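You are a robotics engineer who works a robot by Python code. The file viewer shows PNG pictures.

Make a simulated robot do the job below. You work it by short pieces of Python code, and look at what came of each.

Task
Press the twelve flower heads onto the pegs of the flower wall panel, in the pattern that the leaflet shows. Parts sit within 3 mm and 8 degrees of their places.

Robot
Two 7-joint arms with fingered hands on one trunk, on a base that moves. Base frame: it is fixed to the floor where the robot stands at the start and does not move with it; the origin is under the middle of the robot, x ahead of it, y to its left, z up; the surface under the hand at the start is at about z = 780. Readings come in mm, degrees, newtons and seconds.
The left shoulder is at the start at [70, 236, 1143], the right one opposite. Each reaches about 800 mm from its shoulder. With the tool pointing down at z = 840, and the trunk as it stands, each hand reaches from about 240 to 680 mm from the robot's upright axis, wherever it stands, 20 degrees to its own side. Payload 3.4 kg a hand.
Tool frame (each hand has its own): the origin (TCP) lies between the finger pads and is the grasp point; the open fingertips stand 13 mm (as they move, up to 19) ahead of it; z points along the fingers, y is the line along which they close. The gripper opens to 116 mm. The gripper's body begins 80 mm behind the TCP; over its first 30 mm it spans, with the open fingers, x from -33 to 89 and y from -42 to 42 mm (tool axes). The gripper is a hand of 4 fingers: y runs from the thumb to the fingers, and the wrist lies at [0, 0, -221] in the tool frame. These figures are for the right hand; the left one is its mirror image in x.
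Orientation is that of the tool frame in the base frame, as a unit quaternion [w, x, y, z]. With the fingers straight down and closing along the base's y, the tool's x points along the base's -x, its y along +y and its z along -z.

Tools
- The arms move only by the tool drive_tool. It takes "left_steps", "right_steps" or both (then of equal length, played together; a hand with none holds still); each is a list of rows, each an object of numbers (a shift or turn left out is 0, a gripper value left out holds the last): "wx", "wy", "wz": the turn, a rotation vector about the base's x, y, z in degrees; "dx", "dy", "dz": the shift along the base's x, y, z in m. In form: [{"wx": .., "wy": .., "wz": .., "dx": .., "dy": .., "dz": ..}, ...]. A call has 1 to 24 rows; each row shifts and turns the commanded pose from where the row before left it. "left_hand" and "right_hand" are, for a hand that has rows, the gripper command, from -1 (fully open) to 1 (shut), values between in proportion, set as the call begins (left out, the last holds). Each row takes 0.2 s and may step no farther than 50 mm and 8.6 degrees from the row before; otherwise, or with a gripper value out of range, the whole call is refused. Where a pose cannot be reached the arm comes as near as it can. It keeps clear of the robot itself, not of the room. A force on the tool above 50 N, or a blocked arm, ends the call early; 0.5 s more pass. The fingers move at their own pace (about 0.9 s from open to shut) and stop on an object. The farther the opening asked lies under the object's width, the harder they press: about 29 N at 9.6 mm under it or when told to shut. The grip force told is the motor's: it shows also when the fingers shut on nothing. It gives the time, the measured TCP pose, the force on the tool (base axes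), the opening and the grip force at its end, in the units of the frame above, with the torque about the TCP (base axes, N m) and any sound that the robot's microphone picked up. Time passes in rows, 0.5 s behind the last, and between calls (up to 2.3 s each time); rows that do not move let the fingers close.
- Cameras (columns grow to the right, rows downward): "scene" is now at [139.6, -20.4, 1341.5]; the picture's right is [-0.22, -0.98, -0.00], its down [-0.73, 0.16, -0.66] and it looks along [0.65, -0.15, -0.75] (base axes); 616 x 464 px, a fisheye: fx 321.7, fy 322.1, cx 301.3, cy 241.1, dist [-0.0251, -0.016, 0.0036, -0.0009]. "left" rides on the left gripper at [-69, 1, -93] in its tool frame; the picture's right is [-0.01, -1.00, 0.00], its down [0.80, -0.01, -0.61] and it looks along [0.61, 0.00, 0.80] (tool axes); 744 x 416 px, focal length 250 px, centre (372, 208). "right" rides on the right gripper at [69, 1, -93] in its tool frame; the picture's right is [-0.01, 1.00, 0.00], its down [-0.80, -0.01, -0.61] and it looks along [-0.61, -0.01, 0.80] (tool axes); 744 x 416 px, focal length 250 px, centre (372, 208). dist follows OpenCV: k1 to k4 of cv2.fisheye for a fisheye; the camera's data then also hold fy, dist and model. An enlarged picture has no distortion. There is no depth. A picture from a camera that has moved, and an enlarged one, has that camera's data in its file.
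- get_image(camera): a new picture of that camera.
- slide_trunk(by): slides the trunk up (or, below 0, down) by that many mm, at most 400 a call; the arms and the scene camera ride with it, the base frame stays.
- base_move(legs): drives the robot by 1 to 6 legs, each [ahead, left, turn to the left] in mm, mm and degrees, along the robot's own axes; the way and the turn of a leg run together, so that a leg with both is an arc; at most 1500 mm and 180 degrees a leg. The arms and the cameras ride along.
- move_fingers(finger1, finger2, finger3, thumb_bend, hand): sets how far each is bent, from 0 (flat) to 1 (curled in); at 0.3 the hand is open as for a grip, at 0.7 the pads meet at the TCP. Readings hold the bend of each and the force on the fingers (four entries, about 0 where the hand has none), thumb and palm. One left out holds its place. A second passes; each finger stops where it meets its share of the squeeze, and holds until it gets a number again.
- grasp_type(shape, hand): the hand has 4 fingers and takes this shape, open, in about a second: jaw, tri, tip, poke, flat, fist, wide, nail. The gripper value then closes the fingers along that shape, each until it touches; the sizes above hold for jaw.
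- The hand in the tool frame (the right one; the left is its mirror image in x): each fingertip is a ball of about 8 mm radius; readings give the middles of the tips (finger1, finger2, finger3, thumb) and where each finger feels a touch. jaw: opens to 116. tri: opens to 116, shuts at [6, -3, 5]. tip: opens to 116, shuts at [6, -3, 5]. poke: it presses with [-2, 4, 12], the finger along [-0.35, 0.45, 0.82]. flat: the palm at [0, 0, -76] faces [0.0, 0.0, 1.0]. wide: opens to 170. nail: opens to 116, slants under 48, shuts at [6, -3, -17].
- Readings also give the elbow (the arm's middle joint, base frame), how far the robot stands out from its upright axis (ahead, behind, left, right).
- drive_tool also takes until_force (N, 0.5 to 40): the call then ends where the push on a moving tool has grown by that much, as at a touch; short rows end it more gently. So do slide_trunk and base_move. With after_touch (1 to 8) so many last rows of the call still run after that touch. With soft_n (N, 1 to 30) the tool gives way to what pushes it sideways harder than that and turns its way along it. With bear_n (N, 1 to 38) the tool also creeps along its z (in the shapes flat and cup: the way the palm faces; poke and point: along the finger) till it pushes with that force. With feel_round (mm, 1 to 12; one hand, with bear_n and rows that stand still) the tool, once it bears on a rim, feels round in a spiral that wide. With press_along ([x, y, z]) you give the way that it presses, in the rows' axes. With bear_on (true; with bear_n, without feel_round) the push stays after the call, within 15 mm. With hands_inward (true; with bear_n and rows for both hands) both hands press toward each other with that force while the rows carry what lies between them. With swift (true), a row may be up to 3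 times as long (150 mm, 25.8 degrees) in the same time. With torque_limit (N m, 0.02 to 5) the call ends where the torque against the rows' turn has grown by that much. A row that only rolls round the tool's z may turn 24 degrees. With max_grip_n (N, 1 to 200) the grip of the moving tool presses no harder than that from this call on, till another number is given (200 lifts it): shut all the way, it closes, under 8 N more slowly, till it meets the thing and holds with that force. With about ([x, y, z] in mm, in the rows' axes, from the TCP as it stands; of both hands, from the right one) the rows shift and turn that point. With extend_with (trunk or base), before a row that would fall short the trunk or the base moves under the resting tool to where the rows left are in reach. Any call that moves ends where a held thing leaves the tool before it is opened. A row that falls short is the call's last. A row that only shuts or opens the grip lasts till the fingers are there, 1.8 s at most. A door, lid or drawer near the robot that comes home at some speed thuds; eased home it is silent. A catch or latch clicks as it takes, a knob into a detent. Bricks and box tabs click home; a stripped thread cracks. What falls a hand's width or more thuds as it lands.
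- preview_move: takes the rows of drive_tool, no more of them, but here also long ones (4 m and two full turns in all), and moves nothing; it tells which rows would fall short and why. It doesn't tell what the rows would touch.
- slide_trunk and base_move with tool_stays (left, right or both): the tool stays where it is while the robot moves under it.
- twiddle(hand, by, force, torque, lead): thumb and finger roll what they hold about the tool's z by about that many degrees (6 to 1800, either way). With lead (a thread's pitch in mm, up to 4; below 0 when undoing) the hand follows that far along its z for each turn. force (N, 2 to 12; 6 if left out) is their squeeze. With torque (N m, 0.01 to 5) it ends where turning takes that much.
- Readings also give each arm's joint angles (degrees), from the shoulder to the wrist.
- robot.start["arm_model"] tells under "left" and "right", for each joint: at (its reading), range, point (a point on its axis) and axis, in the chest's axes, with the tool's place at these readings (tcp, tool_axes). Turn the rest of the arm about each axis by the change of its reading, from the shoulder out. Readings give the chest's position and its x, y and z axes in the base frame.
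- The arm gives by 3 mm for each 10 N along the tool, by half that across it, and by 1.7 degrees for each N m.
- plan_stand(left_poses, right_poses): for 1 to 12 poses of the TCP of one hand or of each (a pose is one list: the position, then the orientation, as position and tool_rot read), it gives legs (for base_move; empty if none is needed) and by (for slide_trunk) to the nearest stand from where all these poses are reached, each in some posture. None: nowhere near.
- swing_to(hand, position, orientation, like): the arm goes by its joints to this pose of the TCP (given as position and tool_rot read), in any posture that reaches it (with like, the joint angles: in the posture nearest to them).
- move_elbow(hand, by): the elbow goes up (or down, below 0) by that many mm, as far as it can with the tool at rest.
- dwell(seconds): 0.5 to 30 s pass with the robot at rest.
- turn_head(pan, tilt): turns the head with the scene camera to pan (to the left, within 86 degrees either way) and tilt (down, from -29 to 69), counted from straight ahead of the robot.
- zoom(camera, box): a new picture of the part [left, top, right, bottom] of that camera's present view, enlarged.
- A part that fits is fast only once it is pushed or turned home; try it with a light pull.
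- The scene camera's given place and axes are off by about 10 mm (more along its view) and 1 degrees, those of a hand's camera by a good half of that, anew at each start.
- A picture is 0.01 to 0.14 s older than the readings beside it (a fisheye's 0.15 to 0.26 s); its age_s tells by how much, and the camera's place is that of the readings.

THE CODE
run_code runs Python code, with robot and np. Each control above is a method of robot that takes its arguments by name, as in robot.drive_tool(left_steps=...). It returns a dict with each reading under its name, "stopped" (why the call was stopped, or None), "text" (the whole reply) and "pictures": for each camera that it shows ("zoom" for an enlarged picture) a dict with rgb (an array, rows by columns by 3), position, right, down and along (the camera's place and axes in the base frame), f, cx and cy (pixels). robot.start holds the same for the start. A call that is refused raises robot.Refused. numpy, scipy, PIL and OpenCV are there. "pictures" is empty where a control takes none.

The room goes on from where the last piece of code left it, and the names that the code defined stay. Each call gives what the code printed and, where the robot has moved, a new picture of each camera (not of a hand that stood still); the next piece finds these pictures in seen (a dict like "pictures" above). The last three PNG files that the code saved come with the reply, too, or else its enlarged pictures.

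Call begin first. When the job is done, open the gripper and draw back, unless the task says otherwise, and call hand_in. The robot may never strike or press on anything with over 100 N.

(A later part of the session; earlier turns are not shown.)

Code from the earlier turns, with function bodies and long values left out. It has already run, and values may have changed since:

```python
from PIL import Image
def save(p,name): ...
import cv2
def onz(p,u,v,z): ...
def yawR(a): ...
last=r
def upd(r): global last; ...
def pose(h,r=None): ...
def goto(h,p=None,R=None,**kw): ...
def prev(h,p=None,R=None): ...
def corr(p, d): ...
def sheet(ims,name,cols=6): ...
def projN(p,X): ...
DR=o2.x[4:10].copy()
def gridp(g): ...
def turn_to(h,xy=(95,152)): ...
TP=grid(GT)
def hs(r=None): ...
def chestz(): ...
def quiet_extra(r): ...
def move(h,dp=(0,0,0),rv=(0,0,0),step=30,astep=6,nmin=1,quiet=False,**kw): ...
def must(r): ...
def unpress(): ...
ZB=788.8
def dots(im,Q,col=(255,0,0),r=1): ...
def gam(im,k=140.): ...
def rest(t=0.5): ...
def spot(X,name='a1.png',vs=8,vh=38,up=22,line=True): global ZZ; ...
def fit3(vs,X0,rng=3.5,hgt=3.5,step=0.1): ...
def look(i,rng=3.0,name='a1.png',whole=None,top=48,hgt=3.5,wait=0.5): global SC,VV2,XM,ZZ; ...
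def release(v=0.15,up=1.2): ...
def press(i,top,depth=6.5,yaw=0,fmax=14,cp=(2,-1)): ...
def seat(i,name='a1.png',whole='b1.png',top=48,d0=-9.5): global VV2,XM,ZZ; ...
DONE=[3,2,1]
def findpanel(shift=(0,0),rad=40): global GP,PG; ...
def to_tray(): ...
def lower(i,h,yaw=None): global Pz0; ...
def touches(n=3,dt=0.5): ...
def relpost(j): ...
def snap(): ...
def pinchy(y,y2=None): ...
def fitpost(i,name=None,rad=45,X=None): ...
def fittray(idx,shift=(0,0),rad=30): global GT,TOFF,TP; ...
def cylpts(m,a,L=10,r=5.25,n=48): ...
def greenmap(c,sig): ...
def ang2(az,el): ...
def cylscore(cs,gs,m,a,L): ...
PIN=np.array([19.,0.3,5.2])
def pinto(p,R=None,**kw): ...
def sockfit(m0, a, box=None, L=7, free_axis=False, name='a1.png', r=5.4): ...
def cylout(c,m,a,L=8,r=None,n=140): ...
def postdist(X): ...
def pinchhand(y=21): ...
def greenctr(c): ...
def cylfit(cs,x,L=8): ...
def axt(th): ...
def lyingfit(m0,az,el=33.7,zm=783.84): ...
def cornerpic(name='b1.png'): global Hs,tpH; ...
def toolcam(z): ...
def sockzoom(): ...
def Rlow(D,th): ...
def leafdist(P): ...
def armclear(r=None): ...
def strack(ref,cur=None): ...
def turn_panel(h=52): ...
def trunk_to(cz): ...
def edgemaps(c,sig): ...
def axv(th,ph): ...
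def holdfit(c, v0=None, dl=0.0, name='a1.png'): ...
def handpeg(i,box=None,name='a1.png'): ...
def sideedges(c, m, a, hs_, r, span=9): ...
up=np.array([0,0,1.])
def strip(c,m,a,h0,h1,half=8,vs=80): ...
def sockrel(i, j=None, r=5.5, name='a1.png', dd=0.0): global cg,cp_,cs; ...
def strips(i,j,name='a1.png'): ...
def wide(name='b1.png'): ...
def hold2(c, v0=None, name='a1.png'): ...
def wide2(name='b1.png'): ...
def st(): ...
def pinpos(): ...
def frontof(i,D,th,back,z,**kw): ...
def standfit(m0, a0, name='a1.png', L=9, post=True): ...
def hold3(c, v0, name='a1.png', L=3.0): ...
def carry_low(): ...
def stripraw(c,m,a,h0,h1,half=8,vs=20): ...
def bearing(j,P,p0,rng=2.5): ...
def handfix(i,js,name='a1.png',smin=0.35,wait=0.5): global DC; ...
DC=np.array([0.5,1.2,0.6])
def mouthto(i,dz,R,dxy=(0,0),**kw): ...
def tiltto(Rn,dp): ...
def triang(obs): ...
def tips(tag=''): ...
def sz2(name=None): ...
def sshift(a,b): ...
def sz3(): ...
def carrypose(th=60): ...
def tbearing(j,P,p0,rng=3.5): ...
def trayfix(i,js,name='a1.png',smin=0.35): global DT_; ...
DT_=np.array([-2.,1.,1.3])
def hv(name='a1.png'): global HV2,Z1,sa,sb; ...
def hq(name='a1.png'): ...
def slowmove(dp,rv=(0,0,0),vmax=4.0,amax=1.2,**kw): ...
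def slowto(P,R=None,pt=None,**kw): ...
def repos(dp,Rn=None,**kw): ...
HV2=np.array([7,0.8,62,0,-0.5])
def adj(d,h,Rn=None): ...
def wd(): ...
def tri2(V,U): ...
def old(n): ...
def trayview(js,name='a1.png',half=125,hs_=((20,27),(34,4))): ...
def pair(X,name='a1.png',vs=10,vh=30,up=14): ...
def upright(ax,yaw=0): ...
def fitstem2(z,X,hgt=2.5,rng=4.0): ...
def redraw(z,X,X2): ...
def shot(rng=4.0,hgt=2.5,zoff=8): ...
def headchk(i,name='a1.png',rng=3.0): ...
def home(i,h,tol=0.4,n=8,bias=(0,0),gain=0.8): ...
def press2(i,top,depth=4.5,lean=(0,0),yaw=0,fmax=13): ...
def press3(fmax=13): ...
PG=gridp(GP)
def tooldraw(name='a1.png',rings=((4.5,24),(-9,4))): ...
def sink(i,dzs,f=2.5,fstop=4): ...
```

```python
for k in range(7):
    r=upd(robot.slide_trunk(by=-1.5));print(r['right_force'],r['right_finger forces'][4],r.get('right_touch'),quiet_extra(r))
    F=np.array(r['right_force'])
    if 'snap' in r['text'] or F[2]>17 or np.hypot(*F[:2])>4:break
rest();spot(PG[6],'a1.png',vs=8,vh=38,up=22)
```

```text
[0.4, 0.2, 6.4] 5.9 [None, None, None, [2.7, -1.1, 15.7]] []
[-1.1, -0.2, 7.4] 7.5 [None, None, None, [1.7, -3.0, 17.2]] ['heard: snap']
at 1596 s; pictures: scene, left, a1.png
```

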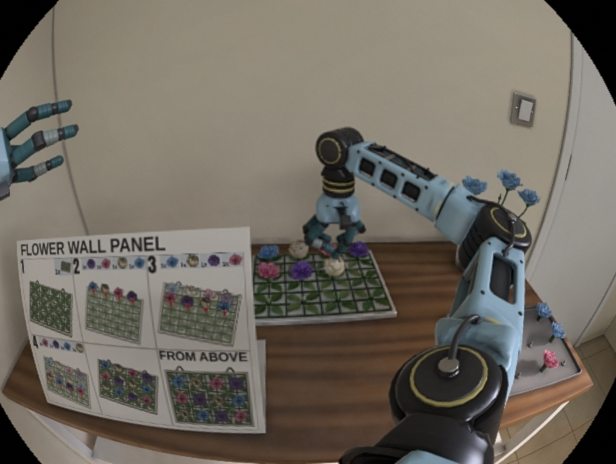

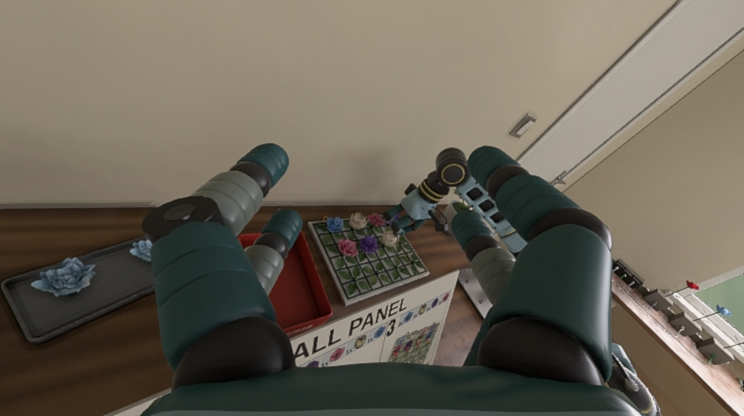

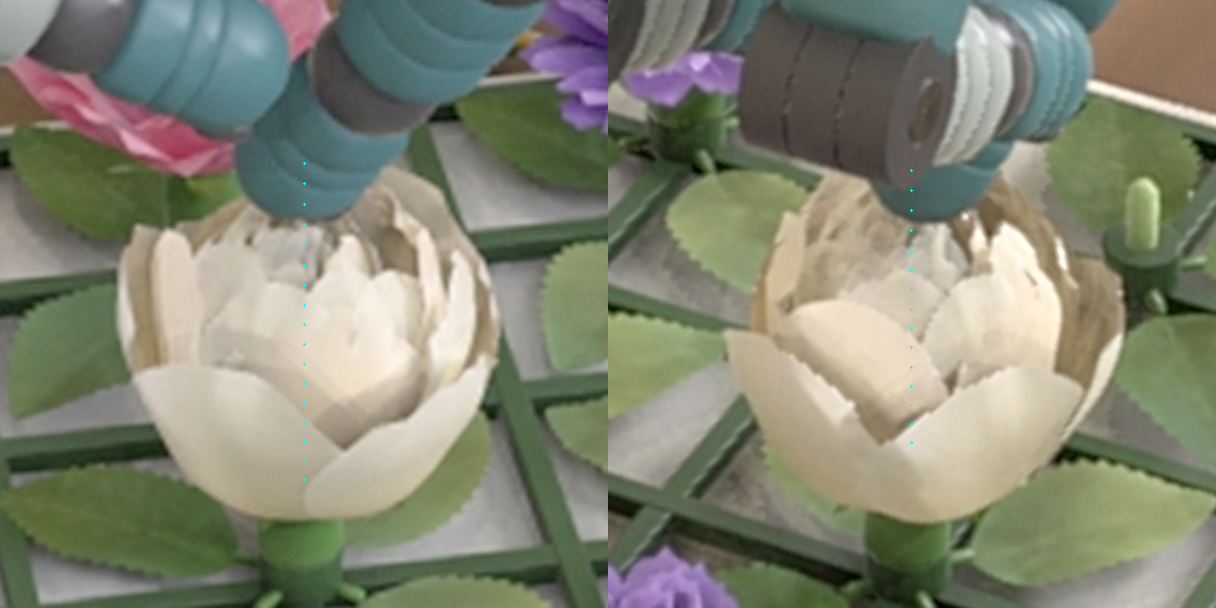

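```python
upd(robot.slide_trunk(by=8));unpress();DONE.append(6)
must(goto('right',[730,20,915],yawR(0),step=20,quiet=True));rest();g_=findpanel()
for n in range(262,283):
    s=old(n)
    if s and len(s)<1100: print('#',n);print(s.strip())
print(PIN,HV2,DC,DT_)
```

```text
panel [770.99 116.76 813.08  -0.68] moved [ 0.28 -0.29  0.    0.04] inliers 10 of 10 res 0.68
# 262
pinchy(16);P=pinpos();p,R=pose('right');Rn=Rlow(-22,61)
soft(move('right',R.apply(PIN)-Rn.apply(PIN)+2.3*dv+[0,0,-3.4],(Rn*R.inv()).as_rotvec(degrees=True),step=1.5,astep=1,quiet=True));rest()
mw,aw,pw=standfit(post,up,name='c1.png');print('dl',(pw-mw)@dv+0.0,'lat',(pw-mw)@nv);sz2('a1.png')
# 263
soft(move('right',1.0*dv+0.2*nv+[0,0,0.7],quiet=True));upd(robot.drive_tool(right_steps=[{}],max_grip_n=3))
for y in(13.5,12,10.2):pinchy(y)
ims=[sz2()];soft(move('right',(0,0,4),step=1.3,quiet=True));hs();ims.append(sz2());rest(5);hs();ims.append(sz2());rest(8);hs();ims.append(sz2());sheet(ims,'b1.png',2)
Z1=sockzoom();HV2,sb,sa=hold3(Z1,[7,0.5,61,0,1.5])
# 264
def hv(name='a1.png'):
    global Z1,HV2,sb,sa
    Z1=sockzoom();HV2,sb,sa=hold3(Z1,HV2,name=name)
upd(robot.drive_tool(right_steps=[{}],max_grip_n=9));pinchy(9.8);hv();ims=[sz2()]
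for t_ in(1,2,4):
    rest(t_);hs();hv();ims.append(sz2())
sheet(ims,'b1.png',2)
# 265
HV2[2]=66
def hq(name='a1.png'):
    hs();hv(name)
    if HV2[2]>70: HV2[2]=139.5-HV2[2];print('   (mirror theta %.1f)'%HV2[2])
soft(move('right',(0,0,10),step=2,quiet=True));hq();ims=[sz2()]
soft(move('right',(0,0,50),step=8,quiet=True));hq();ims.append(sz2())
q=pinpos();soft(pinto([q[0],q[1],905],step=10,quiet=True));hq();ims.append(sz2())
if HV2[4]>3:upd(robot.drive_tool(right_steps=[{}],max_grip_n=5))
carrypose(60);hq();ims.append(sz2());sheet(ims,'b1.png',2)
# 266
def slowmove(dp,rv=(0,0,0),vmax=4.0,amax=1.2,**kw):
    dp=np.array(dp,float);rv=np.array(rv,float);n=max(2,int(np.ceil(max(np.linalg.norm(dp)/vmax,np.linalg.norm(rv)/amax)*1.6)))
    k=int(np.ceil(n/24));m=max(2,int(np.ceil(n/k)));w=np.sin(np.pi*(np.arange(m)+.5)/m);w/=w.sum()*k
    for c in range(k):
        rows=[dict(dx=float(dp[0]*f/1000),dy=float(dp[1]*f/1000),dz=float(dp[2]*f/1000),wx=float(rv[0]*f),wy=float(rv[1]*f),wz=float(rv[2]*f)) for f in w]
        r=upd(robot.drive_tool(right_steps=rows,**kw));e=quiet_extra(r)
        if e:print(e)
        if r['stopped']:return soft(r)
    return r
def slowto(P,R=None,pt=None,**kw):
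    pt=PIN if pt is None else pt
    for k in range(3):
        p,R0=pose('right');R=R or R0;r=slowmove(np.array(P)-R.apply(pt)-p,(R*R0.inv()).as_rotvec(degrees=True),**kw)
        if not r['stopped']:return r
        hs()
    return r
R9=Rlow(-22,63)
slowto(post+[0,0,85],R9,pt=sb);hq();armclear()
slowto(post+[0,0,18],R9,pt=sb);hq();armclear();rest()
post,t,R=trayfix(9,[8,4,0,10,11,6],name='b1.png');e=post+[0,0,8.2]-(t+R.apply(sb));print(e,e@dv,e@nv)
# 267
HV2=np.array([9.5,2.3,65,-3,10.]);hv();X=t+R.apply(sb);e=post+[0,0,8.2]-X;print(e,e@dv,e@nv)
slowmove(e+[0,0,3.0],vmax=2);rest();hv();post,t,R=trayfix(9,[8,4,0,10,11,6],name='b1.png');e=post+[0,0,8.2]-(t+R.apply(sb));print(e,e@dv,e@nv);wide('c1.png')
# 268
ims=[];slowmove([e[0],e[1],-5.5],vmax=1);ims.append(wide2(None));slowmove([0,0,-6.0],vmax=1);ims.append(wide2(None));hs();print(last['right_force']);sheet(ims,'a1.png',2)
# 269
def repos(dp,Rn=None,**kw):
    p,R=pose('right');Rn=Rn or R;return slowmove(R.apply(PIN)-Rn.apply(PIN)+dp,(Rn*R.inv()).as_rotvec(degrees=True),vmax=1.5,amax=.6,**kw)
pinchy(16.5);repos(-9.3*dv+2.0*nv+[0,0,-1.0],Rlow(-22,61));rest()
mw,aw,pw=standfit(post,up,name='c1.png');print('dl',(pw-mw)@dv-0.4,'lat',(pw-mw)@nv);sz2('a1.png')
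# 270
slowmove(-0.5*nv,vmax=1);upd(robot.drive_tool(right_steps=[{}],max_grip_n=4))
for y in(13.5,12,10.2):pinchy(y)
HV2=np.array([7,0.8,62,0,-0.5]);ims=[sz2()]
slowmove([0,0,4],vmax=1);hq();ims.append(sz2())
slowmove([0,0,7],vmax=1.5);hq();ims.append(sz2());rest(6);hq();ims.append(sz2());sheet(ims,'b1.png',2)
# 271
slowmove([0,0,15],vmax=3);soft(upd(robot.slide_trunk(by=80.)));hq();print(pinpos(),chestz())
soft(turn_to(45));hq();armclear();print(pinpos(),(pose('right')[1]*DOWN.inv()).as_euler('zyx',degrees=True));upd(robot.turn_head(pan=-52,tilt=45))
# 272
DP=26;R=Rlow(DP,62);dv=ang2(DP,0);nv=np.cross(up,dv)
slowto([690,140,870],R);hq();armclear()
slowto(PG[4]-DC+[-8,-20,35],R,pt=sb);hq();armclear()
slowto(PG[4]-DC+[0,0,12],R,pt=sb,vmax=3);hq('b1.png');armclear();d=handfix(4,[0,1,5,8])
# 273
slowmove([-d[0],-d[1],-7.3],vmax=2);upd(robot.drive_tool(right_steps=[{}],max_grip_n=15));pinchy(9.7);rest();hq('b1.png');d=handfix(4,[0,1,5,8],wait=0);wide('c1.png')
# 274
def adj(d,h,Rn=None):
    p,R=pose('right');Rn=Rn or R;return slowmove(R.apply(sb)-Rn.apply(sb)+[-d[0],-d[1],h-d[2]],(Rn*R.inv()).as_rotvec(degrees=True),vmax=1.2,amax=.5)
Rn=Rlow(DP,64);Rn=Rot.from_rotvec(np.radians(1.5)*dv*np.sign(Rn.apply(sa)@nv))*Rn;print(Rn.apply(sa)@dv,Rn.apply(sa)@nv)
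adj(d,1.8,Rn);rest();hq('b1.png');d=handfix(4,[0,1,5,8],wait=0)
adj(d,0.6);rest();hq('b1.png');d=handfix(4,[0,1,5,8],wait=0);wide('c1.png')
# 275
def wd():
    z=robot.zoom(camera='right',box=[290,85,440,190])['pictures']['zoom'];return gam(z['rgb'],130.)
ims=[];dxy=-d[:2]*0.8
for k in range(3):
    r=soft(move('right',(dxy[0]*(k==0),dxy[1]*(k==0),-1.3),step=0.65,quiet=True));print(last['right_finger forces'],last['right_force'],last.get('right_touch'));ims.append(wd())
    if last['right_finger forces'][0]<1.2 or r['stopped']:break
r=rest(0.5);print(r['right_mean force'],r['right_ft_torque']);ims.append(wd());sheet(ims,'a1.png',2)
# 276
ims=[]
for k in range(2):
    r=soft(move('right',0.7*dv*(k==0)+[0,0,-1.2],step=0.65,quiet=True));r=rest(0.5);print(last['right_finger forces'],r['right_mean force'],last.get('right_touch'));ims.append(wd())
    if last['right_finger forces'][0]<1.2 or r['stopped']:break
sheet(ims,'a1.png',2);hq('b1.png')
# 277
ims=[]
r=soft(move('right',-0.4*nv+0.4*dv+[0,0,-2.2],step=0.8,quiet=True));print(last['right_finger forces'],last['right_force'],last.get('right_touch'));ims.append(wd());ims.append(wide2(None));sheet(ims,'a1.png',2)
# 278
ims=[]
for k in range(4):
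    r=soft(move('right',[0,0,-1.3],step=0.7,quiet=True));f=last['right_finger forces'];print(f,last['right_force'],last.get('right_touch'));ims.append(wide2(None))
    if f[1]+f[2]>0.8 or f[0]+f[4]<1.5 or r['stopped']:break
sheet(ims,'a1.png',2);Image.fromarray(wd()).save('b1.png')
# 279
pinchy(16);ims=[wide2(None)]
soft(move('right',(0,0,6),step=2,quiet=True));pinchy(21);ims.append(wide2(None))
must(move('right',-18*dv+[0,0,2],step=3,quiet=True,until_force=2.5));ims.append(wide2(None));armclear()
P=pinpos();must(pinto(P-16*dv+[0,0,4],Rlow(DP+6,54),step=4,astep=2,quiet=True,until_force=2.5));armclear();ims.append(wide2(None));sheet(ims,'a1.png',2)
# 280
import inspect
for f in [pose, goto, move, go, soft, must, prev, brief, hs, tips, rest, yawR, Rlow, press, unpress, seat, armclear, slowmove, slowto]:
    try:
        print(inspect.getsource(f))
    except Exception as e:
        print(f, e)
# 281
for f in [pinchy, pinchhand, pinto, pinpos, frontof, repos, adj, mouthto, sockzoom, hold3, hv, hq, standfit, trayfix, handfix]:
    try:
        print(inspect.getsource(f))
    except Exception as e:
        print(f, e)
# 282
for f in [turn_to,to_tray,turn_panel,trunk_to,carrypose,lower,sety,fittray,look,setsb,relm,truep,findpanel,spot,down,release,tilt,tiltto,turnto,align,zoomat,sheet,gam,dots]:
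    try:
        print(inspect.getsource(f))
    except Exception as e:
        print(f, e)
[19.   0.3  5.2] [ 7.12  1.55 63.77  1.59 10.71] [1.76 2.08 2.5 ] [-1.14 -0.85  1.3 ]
at 1601 s; pictures: scene, right, left, 3204_zoom.png, 3206_zoom.png
```

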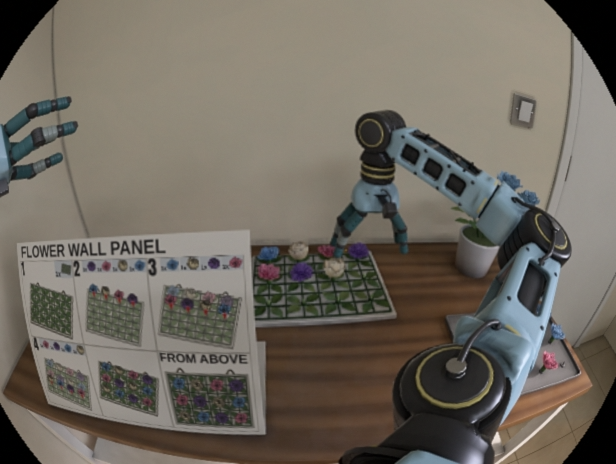

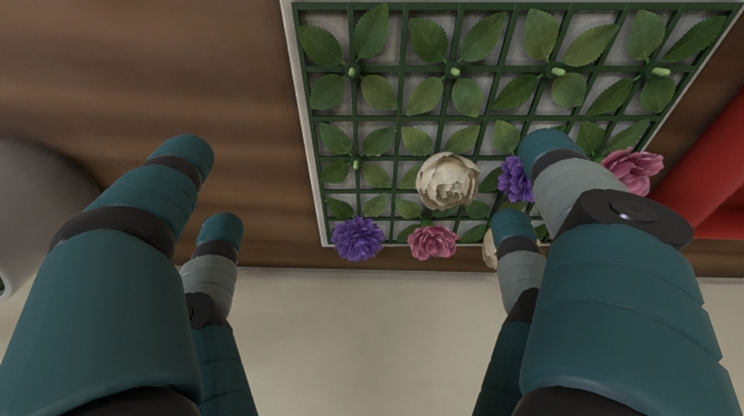

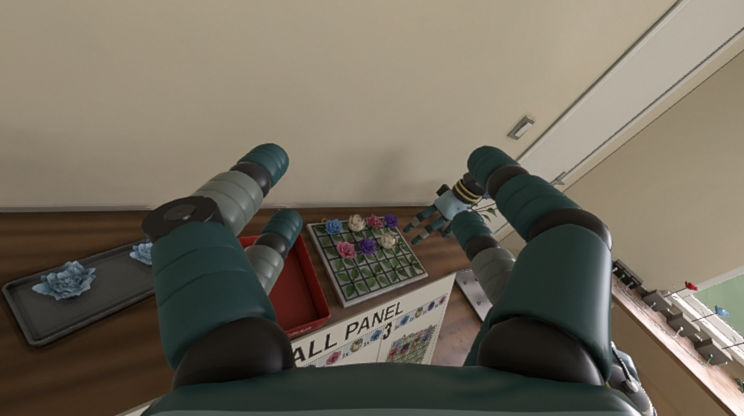

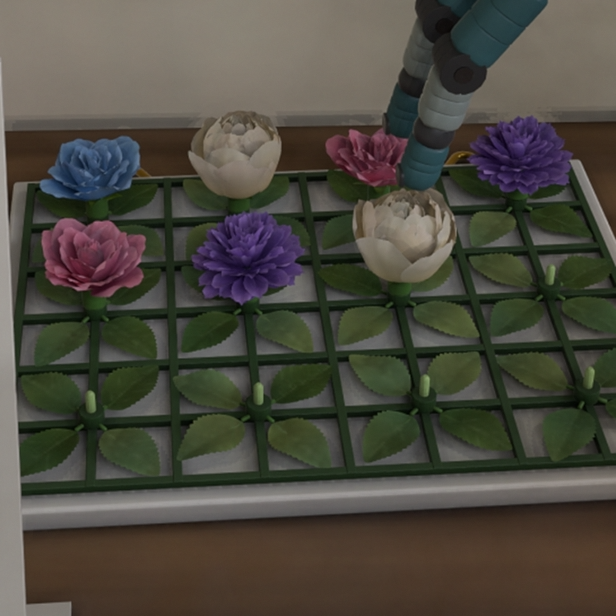

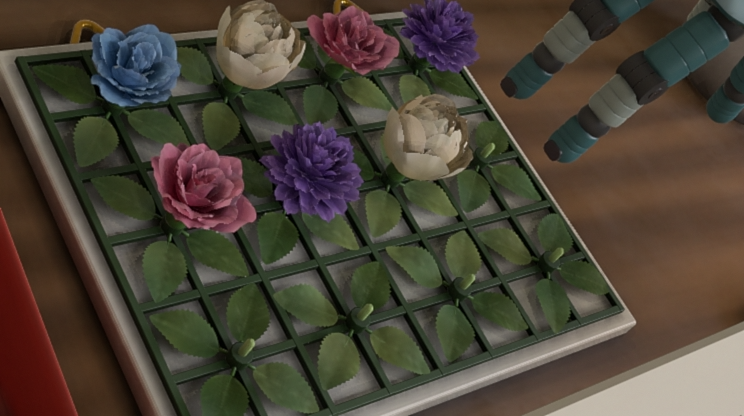

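```python
GP=g_;PG=gridp(GP)
to_tray()
upd(robot.turn_head(pan=-85,tilt=48));rest()
print([(k,last[k]) for k in last if 'stands' in k or 'out' in k])
p=robot.get_image(camera='scene')['pictures']['scene'];save(p,'a1.png');S_R=p
```

```text
base [99.4, 151.0, 2.9] None []
[77.2, 133.8, -72.7, 133.8, 101.7, -89.5, -48.5] [27.0, -307.3, 1192.9] left [ 674.2    3.4 1334.5]
[('stands out', [639.0, 263.0, 297.0, 551.0])]
at 1612 s; pictures: scene, right, left, a1.png
```

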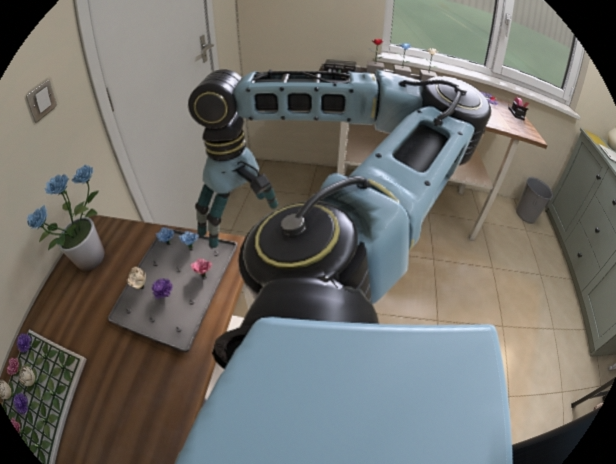

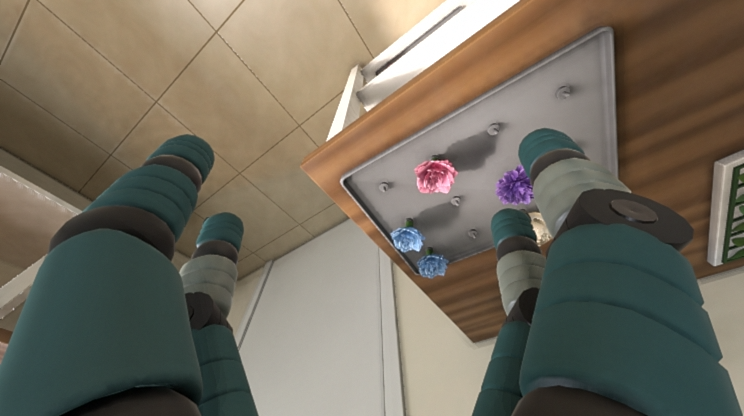

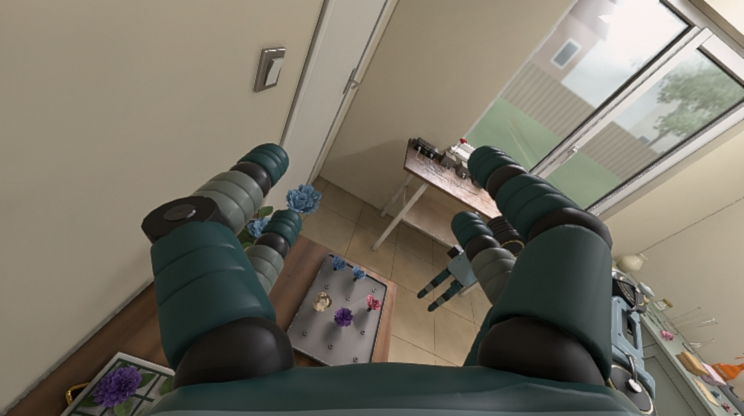

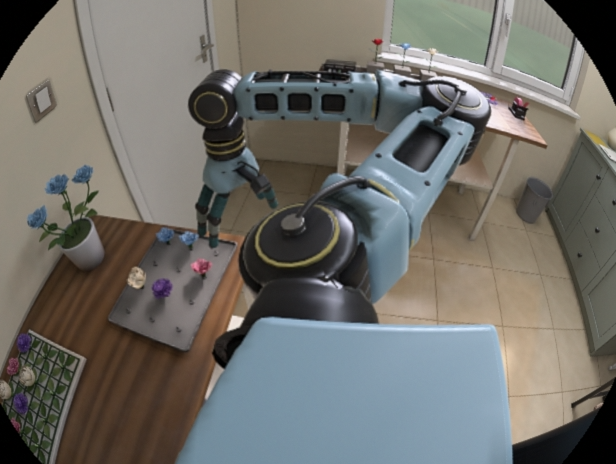

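```python
for nm,u,v,z in (('desk leg',473,238,0),('desk corner',546,146,760),('cabinet',590,355,0),('cabinet2',548,228,0),('chair foot',573,406,0),('chair dark',515,445,450),('chair dark2',600,415,450),('table corner',247,238,780)):
    print(nm,onz(S_R,u,v,z).round())
upd(robot.turn_head(pan=-86,tilt=68));rest()
```

```text
desk leg [ -748. -1305.     0.]
desk corner [ -927. -1281.   760.]
cabinet [-1525.  -458.     0.]
cabinet2 [-1526. -1524.     0.]
chair foot [-1274.  -160.     0.]
chair dark [-489.    7.  450.]
chair dark2 [-974.  -10.  450.]
table corner [ 361. -427.  780.]
at 1614 s; pictures: scene
```

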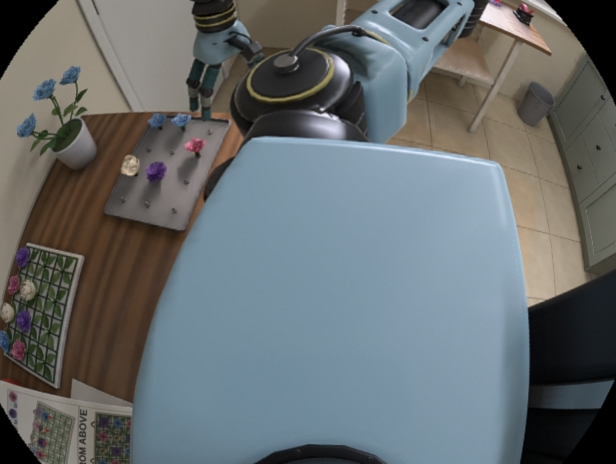

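```python
must(upd(robot.slide_trunk(by=float(1235-chestz()))))
must(turn_to(15,xy=(-10,-300)))
upd(robot.turn_head(pan=-22,tilt=50))
pinchhand(28)
DA=35;dv=ang2(DA,0);nv=np.cross(up,dv);R=Rlow(DA,58)
P=np.r_[TP[7][:2],880]-70*dv
print(pose('right'));print(prev('right',P-R.apply(PIN),R))
print(robot.plan_stand(right_poses=[[*(np.r_[TP[7][:2],z]-b*dv-R.apply(PIN)).round(1).tolist(),*np.roll(R.as_quat(),1).round(4).tolist()] for b,z in((70,880),(0,795),(0,900))])['text'][:400])
```

```text
base [-12.0, -299.3, 15.8] None []
w 54.2 g 0.1 ff [0.1, 0.0, 0.0, 0.0, 0.0, 0.0] tips [[19.0, 23.2, -5.1], [-18.3, 12.1, -20.1], [-19.5, -12.5, -21.5], [18.0, -45.2, 4.7]] touch None
w 73.8 g 0.0 ff [0.1, 0.1, 0.0, 0.0, 0.0, 0.0] tips [[19.0, 43.2, 4.6], [-18.3, 12.1, -20.1], [-19.5, -12.5, -21.5], [18.6, -46.4, 4.6]] touch None
w 42.2 g 0.1 ff [0.0, 0.0, 0.0, 0.0, 0.0, 0.0] tips [[19.1, 29.2, 4.7], [-18.3, 12.1, -20.1], [-19.5, -12.5, -21.5], [18.4, -28.2, 5.0]] touch None
(array([ 321.6, -698.9, 1060.8]), Rotation.from_matrix(array([[-0.91,  0.42,  0.  ],
                            [ 0.42,  0.91,  0.  ],
                            [ 0.  ,  0.  , -1.  ]])))
right hand would fall short: row 3, 4, 5, 6, 7, 8, 9, 10, 11 (row 3: joint 4 at its end (1 is at the shoulder); short by 31.0 mm and 7.0 degrees; another posture of the arm reaches the last pose; with extend_with the robot looks for a place from which the rows are in reach)
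right fingertips at the last pose, as now bent (base frame): [[430.0, -392.0, 882.0], [438.0, -407.0, 927.0], [453.0, -428.0, 927.0], [463.0, -438.0, 882.0]]
legs: []
by: 0.0
at 1627 s; pictures: scene, right, left
```

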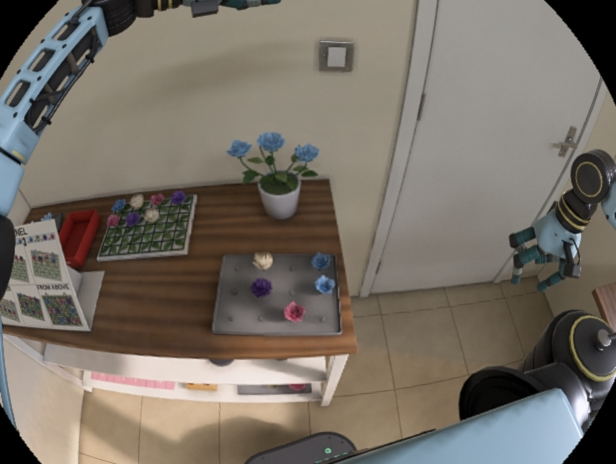

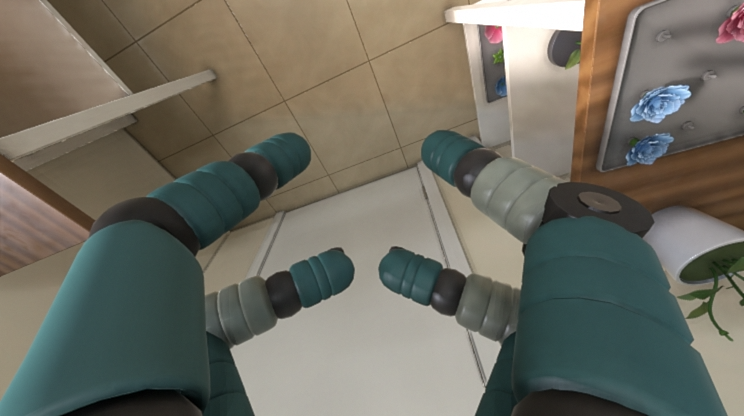

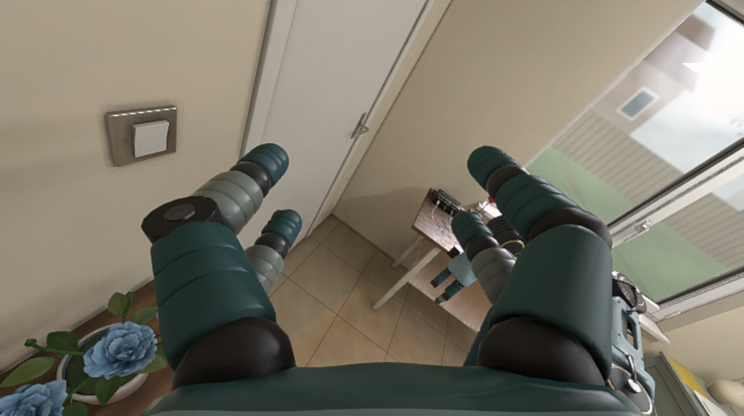

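```python
must(upd(robot.slide_trunk(by=35.)))
must(turn_to(15.8,xy=(-75,-305)))
P1=np.array([500,-520,960.]);R1=Rlow(20,35)
print(prev('right',P1-R1.apply(PIN),R1)[:200])
r=must(pinto(P1,R1,step=25,astep=5));print(r['right_joint angles'],r['right_elbow'])
P=np.r_[TP[7][:2],860]-65*dv
print(prev('right',P-R.apply(PIN),R)[:250])
```

```text
base [-73.9, -302.9, 15.8] None []
every row is in reach
right fingertips at the last pose, as now bent (base frame): [[490.0, -494.0, 961.0], [512.0, -504.0, 1003.0], [520.0, -527.0, 1003.0], [511.0, -547.0, 961.0]]
right pos [ 510.7 -515.   972.6] rot [  5.97 -34.27  19.3 ] F [0.3, 0.5, 0.2] w 41.9 g 0.0 stop None
[63.4, 84.3, -82.6, 116.5, 55.6, -45.5, -48.4] [179.1, -758.9, 1245.6]
every row is in reach
right fingertips at the last pose, as now bent (base frame): [[435.0, -390.0, 863.0], [444.0, -405.0, 908.0], [458.0, -425.0, 908.0], [469.0, -436.0, 863.0]]
at 1634 s; pictures: scene, right, left
```

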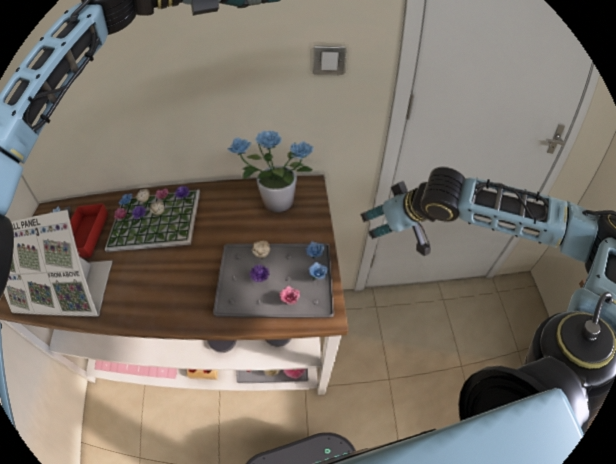

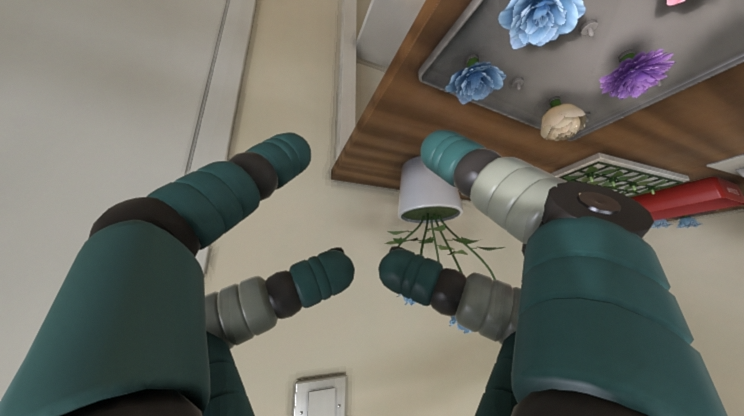

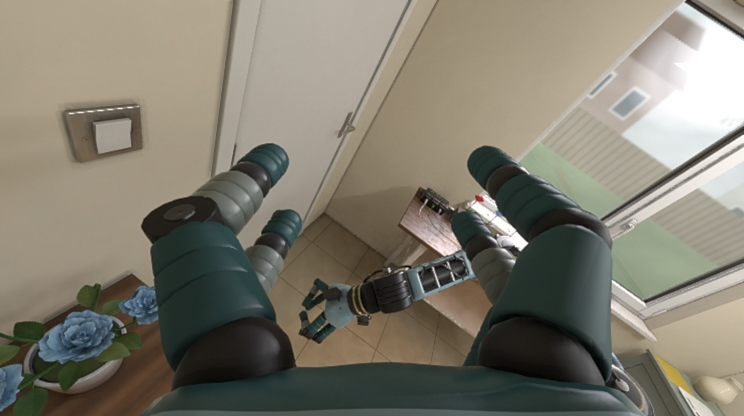

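```python
must(frontof(7,DA,58,65,860,step=20,astep=4,quiet=True));print(last['right_joint angles'],last['right_elbow'])
must(frontof(7,DA,58,45,825,step=8,quiet=True,until_force=3));rest();print(last['right_joint angles'],pinpos())
p0=robot.get_image(camera='right')['pictures']['right'];c=corr(p0,DR);im=cv2.resize(gam(p0['rgb'],170.),None,fx=2,fy=2)
for j in range(12): dots(im,2*projN(c,np.r_[TP[j][:2],ZB]+np.array([[0,0,0],[0,0,8]])),(255,0,0),2)
Image.fromarray(im).save('a1.png')
```

```text
[38.9, 72.5, -87.4, 114.7, -32.2, -28.6, 13.2] [191.7, -736.7, 1180.3]
[36.4, 65.0, -86.2, 105.1, -36.4, -27.3, 16.0] [ 465.15 -401.13  826.32]
at 1639 s; pictures: scene, right, a1.png
```

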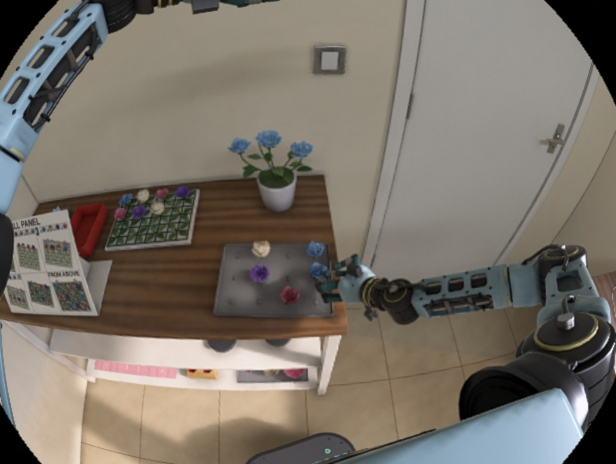

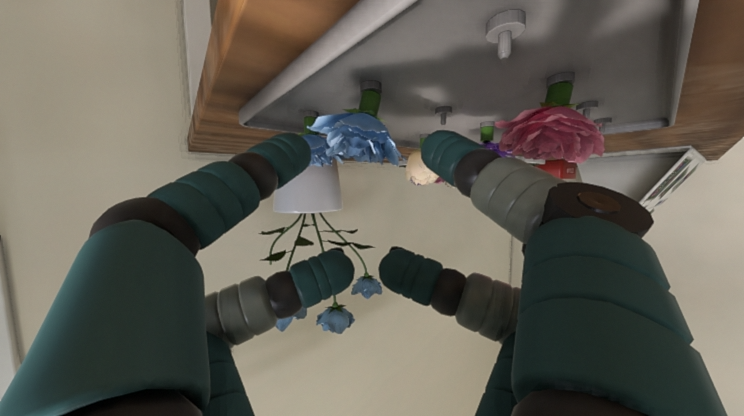

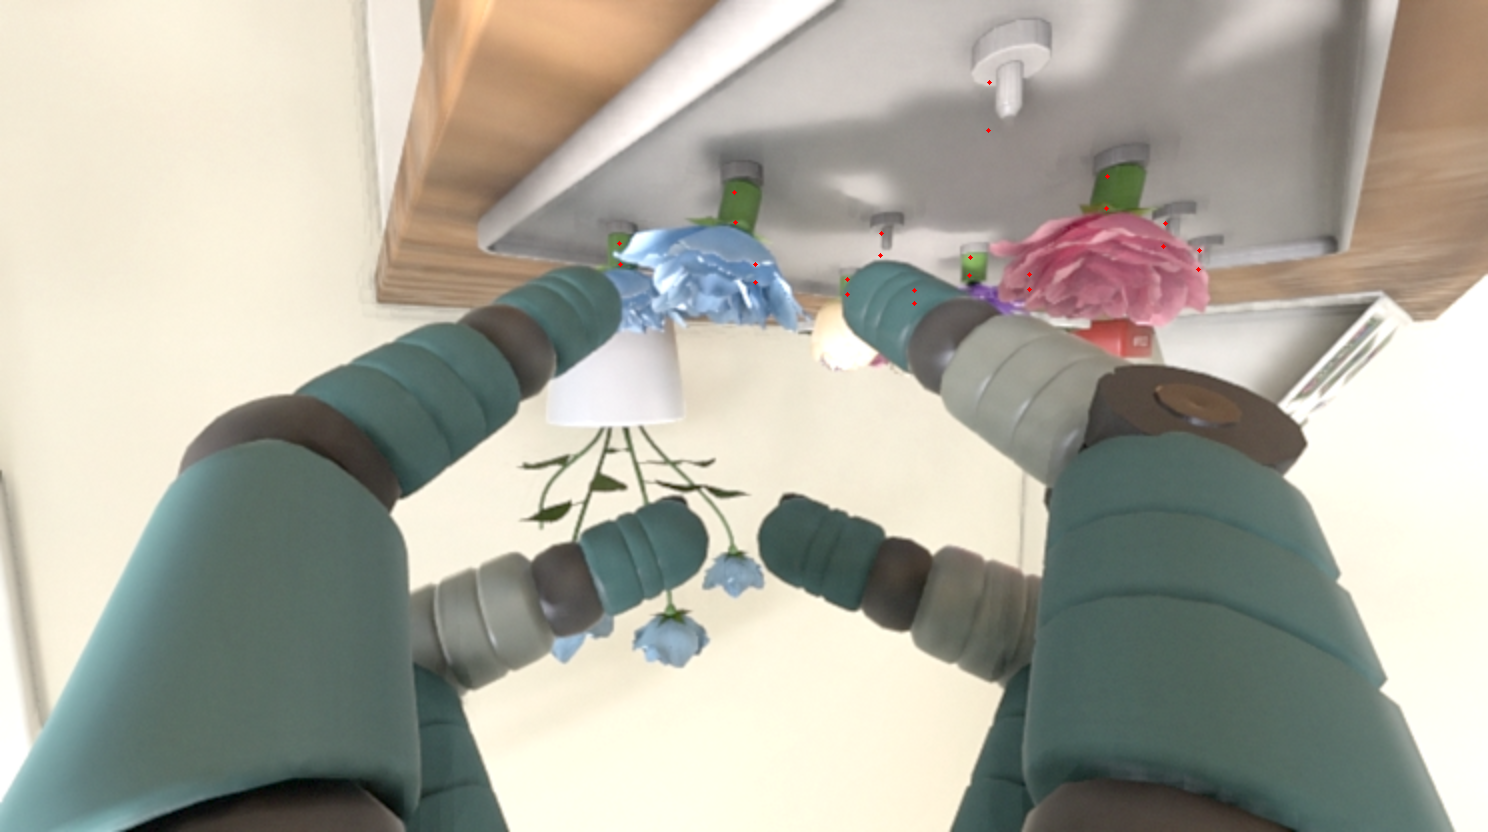

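```python
DT_=np.array([1.1,-1.6,3.5]);EMPTY=[0,2,4,6,8,9,11]
post,t,R=trayfix(7,[11,6,10,3,5,9],name='b1.png')
mw,aw,pw=standfit(post,(up-0.25*nv-0.1*dv)/1.035,name='c1.png');print('axis dv %.2f nv %.2f'%(aw@dv,aw@nv))
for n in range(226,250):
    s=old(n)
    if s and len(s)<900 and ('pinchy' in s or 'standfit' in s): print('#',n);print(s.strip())
```

```text
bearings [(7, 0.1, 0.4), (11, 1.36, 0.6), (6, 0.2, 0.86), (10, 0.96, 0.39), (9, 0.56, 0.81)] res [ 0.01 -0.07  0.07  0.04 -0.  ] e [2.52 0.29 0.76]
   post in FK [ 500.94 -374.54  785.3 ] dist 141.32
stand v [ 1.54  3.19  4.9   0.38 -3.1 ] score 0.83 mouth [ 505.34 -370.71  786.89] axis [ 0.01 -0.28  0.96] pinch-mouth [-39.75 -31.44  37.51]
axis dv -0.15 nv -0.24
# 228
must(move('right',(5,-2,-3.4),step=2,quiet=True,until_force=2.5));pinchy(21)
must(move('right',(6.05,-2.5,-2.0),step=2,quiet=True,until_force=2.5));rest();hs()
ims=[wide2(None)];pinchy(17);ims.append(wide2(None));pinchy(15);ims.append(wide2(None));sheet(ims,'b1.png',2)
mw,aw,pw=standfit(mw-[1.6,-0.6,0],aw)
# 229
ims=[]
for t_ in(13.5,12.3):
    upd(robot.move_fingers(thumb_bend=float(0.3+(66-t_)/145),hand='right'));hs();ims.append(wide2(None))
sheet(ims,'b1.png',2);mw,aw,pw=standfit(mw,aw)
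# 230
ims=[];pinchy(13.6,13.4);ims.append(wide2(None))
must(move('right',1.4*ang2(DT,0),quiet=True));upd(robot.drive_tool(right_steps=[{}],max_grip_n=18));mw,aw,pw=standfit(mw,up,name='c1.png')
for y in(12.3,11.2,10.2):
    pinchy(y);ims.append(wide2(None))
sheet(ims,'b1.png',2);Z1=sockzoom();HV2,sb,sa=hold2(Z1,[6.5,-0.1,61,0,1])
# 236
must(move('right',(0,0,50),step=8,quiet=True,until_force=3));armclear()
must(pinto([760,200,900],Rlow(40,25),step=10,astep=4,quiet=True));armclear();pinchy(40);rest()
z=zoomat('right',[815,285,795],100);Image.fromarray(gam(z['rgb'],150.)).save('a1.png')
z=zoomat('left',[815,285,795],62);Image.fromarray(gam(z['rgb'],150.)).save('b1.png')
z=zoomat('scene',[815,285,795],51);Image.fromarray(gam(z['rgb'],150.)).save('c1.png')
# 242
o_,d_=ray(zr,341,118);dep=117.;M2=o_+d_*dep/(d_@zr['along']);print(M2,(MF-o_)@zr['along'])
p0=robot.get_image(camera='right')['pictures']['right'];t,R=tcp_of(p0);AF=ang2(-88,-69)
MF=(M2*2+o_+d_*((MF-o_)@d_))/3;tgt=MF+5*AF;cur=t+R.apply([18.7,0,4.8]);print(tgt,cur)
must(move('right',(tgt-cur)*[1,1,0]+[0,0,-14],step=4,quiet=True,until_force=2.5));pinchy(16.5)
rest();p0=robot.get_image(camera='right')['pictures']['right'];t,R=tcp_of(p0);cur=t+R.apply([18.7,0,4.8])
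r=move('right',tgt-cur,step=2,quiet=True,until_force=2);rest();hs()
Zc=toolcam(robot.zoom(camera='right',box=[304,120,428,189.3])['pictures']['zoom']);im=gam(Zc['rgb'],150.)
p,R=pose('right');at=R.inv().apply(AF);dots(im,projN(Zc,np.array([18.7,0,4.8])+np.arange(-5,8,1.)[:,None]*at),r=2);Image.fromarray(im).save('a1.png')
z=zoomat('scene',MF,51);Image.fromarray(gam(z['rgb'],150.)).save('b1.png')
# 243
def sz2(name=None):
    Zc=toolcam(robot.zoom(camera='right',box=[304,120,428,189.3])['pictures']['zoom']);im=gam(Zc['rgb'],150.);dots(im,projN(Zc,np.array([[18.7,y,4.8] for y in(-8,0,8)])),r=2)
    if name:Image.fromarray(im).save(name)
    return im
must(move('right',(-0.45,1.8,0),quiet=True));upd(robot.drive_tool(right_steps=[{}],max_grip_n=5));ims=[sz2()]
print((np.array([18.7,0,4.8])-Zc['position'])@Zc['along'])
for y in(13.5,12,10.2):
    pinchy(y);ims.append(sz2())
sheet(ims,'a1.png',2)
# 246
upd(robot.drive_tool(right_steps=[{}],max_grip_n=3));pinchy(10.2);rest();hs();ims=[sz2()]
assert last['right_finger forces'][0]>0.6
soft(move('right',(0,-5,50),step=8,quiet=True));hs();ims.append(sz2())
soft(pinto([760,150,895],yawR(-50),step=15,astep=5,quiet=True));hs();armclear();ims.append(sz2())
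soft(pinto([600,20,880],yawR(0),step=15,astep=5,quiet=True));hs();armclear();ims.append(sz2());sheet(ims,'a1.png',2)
at 1639 s; pictures: b1.png, c1.png
```

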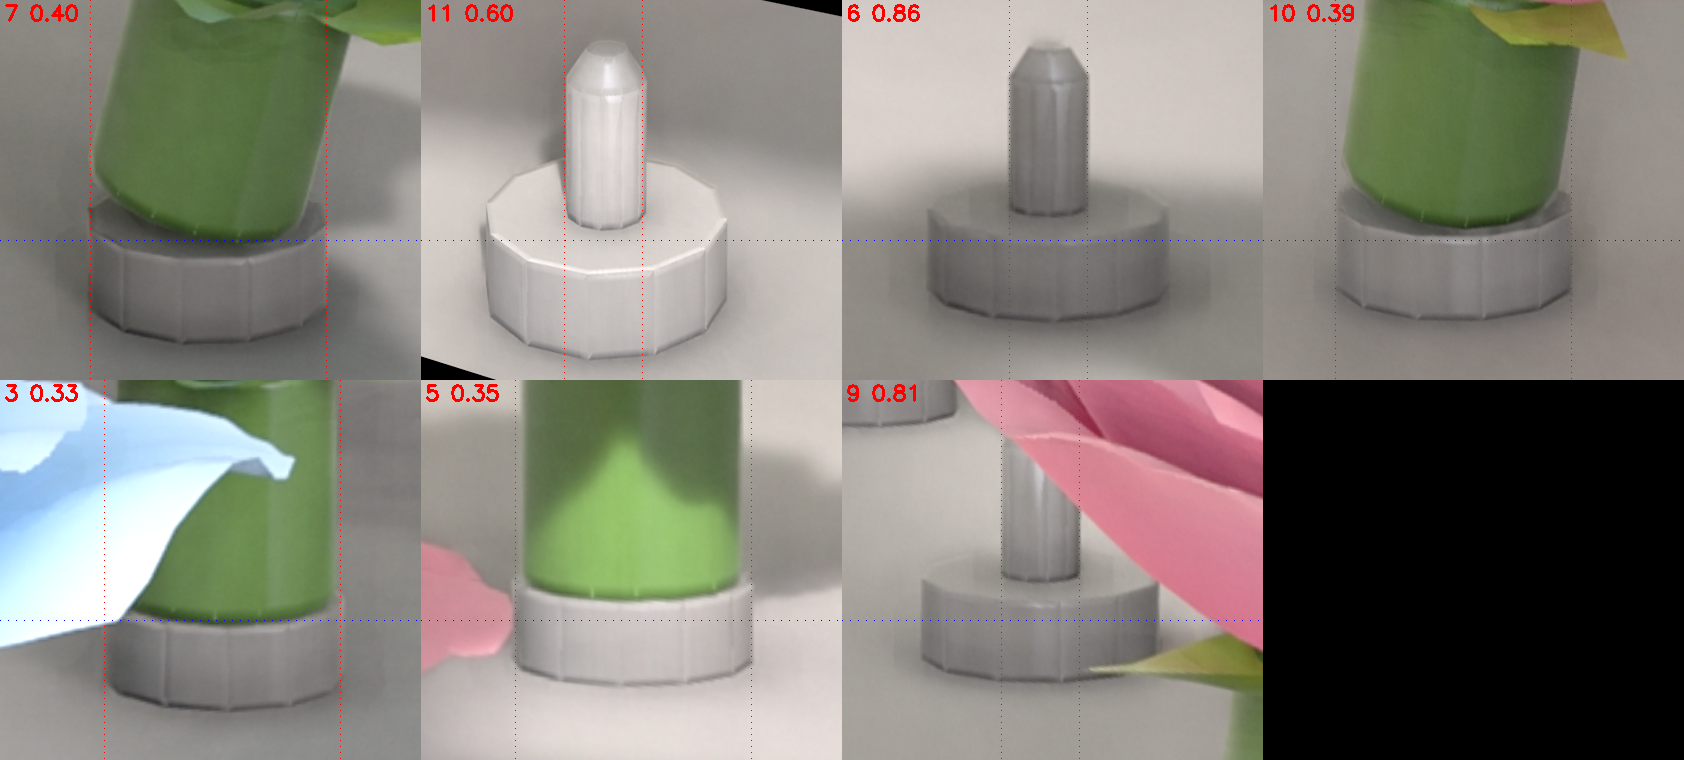

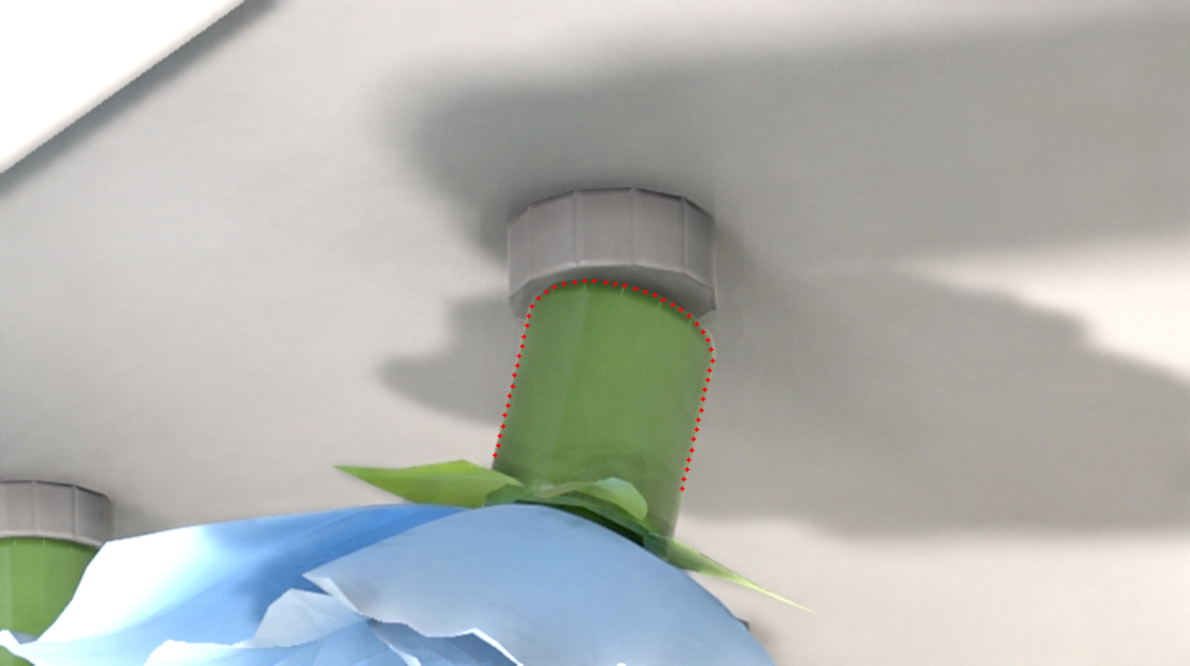

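```python
DT_[2]=2.0;post[2]=ZB-2.0;R7=Rlow(DA,58)
def at(back,h,lat=0,**kw): return pinto(post-back*dv+lat*nv+[0,0,h],R7,**kw)
pinchy(19)
must(at(46,16,step=3,quiet=True,until_force=2.5));rest();print(pinpos()-post);hs()
ims=[wide2(None)]
for b in (38,34,31):
    must(at(b,16,step=1.5,quiet=True,until_force=2));print(b,last['right_finger forces'],last['right_force'],last.get('right_touch'));ims.append(wide2(None))
    if max(last['right_finger forces'])>0.6:break
sheet(ims,'a1.png',2)
```

```text
w 24.3 g 0.0 ff [0.0, 0.1, 0.0, 0.0, 0.0, 0.0] tips [[19.8, 19.7, 3.9], [-18.3, 12.1, -20.1], [-19.5, -12.5, -21.5], [17.4, -19.5, 4.9]] touch None
[-35.87 -27.7   14.43]
w 24.3 g 0.1 ff [0.0, 0.1, 0.1, 0.0, 0.0, 0.1] tips [[19.8, 19.7, 3.9], [-18.3, 12.1, -20.1], [-19.5, -12.5, -21.5], [17.4, -19.5, 4.9]] touch None
38 [0.1, 0.0, 0.0, 0.0, 0.0, 0.0] [-0.6, -0.1, 0.3] None
34 [0.0, 0.0, 0.1, 0.1, 0.0, 0.0] [-0.5, -0.5, -0.1] None
31 [0.0, 0.0, 0.0, 0.1, 0.1, 0.0] [-0.2, -0.6, -0.3] None
at 1646 s; pictures: scene, right, a1.png
```

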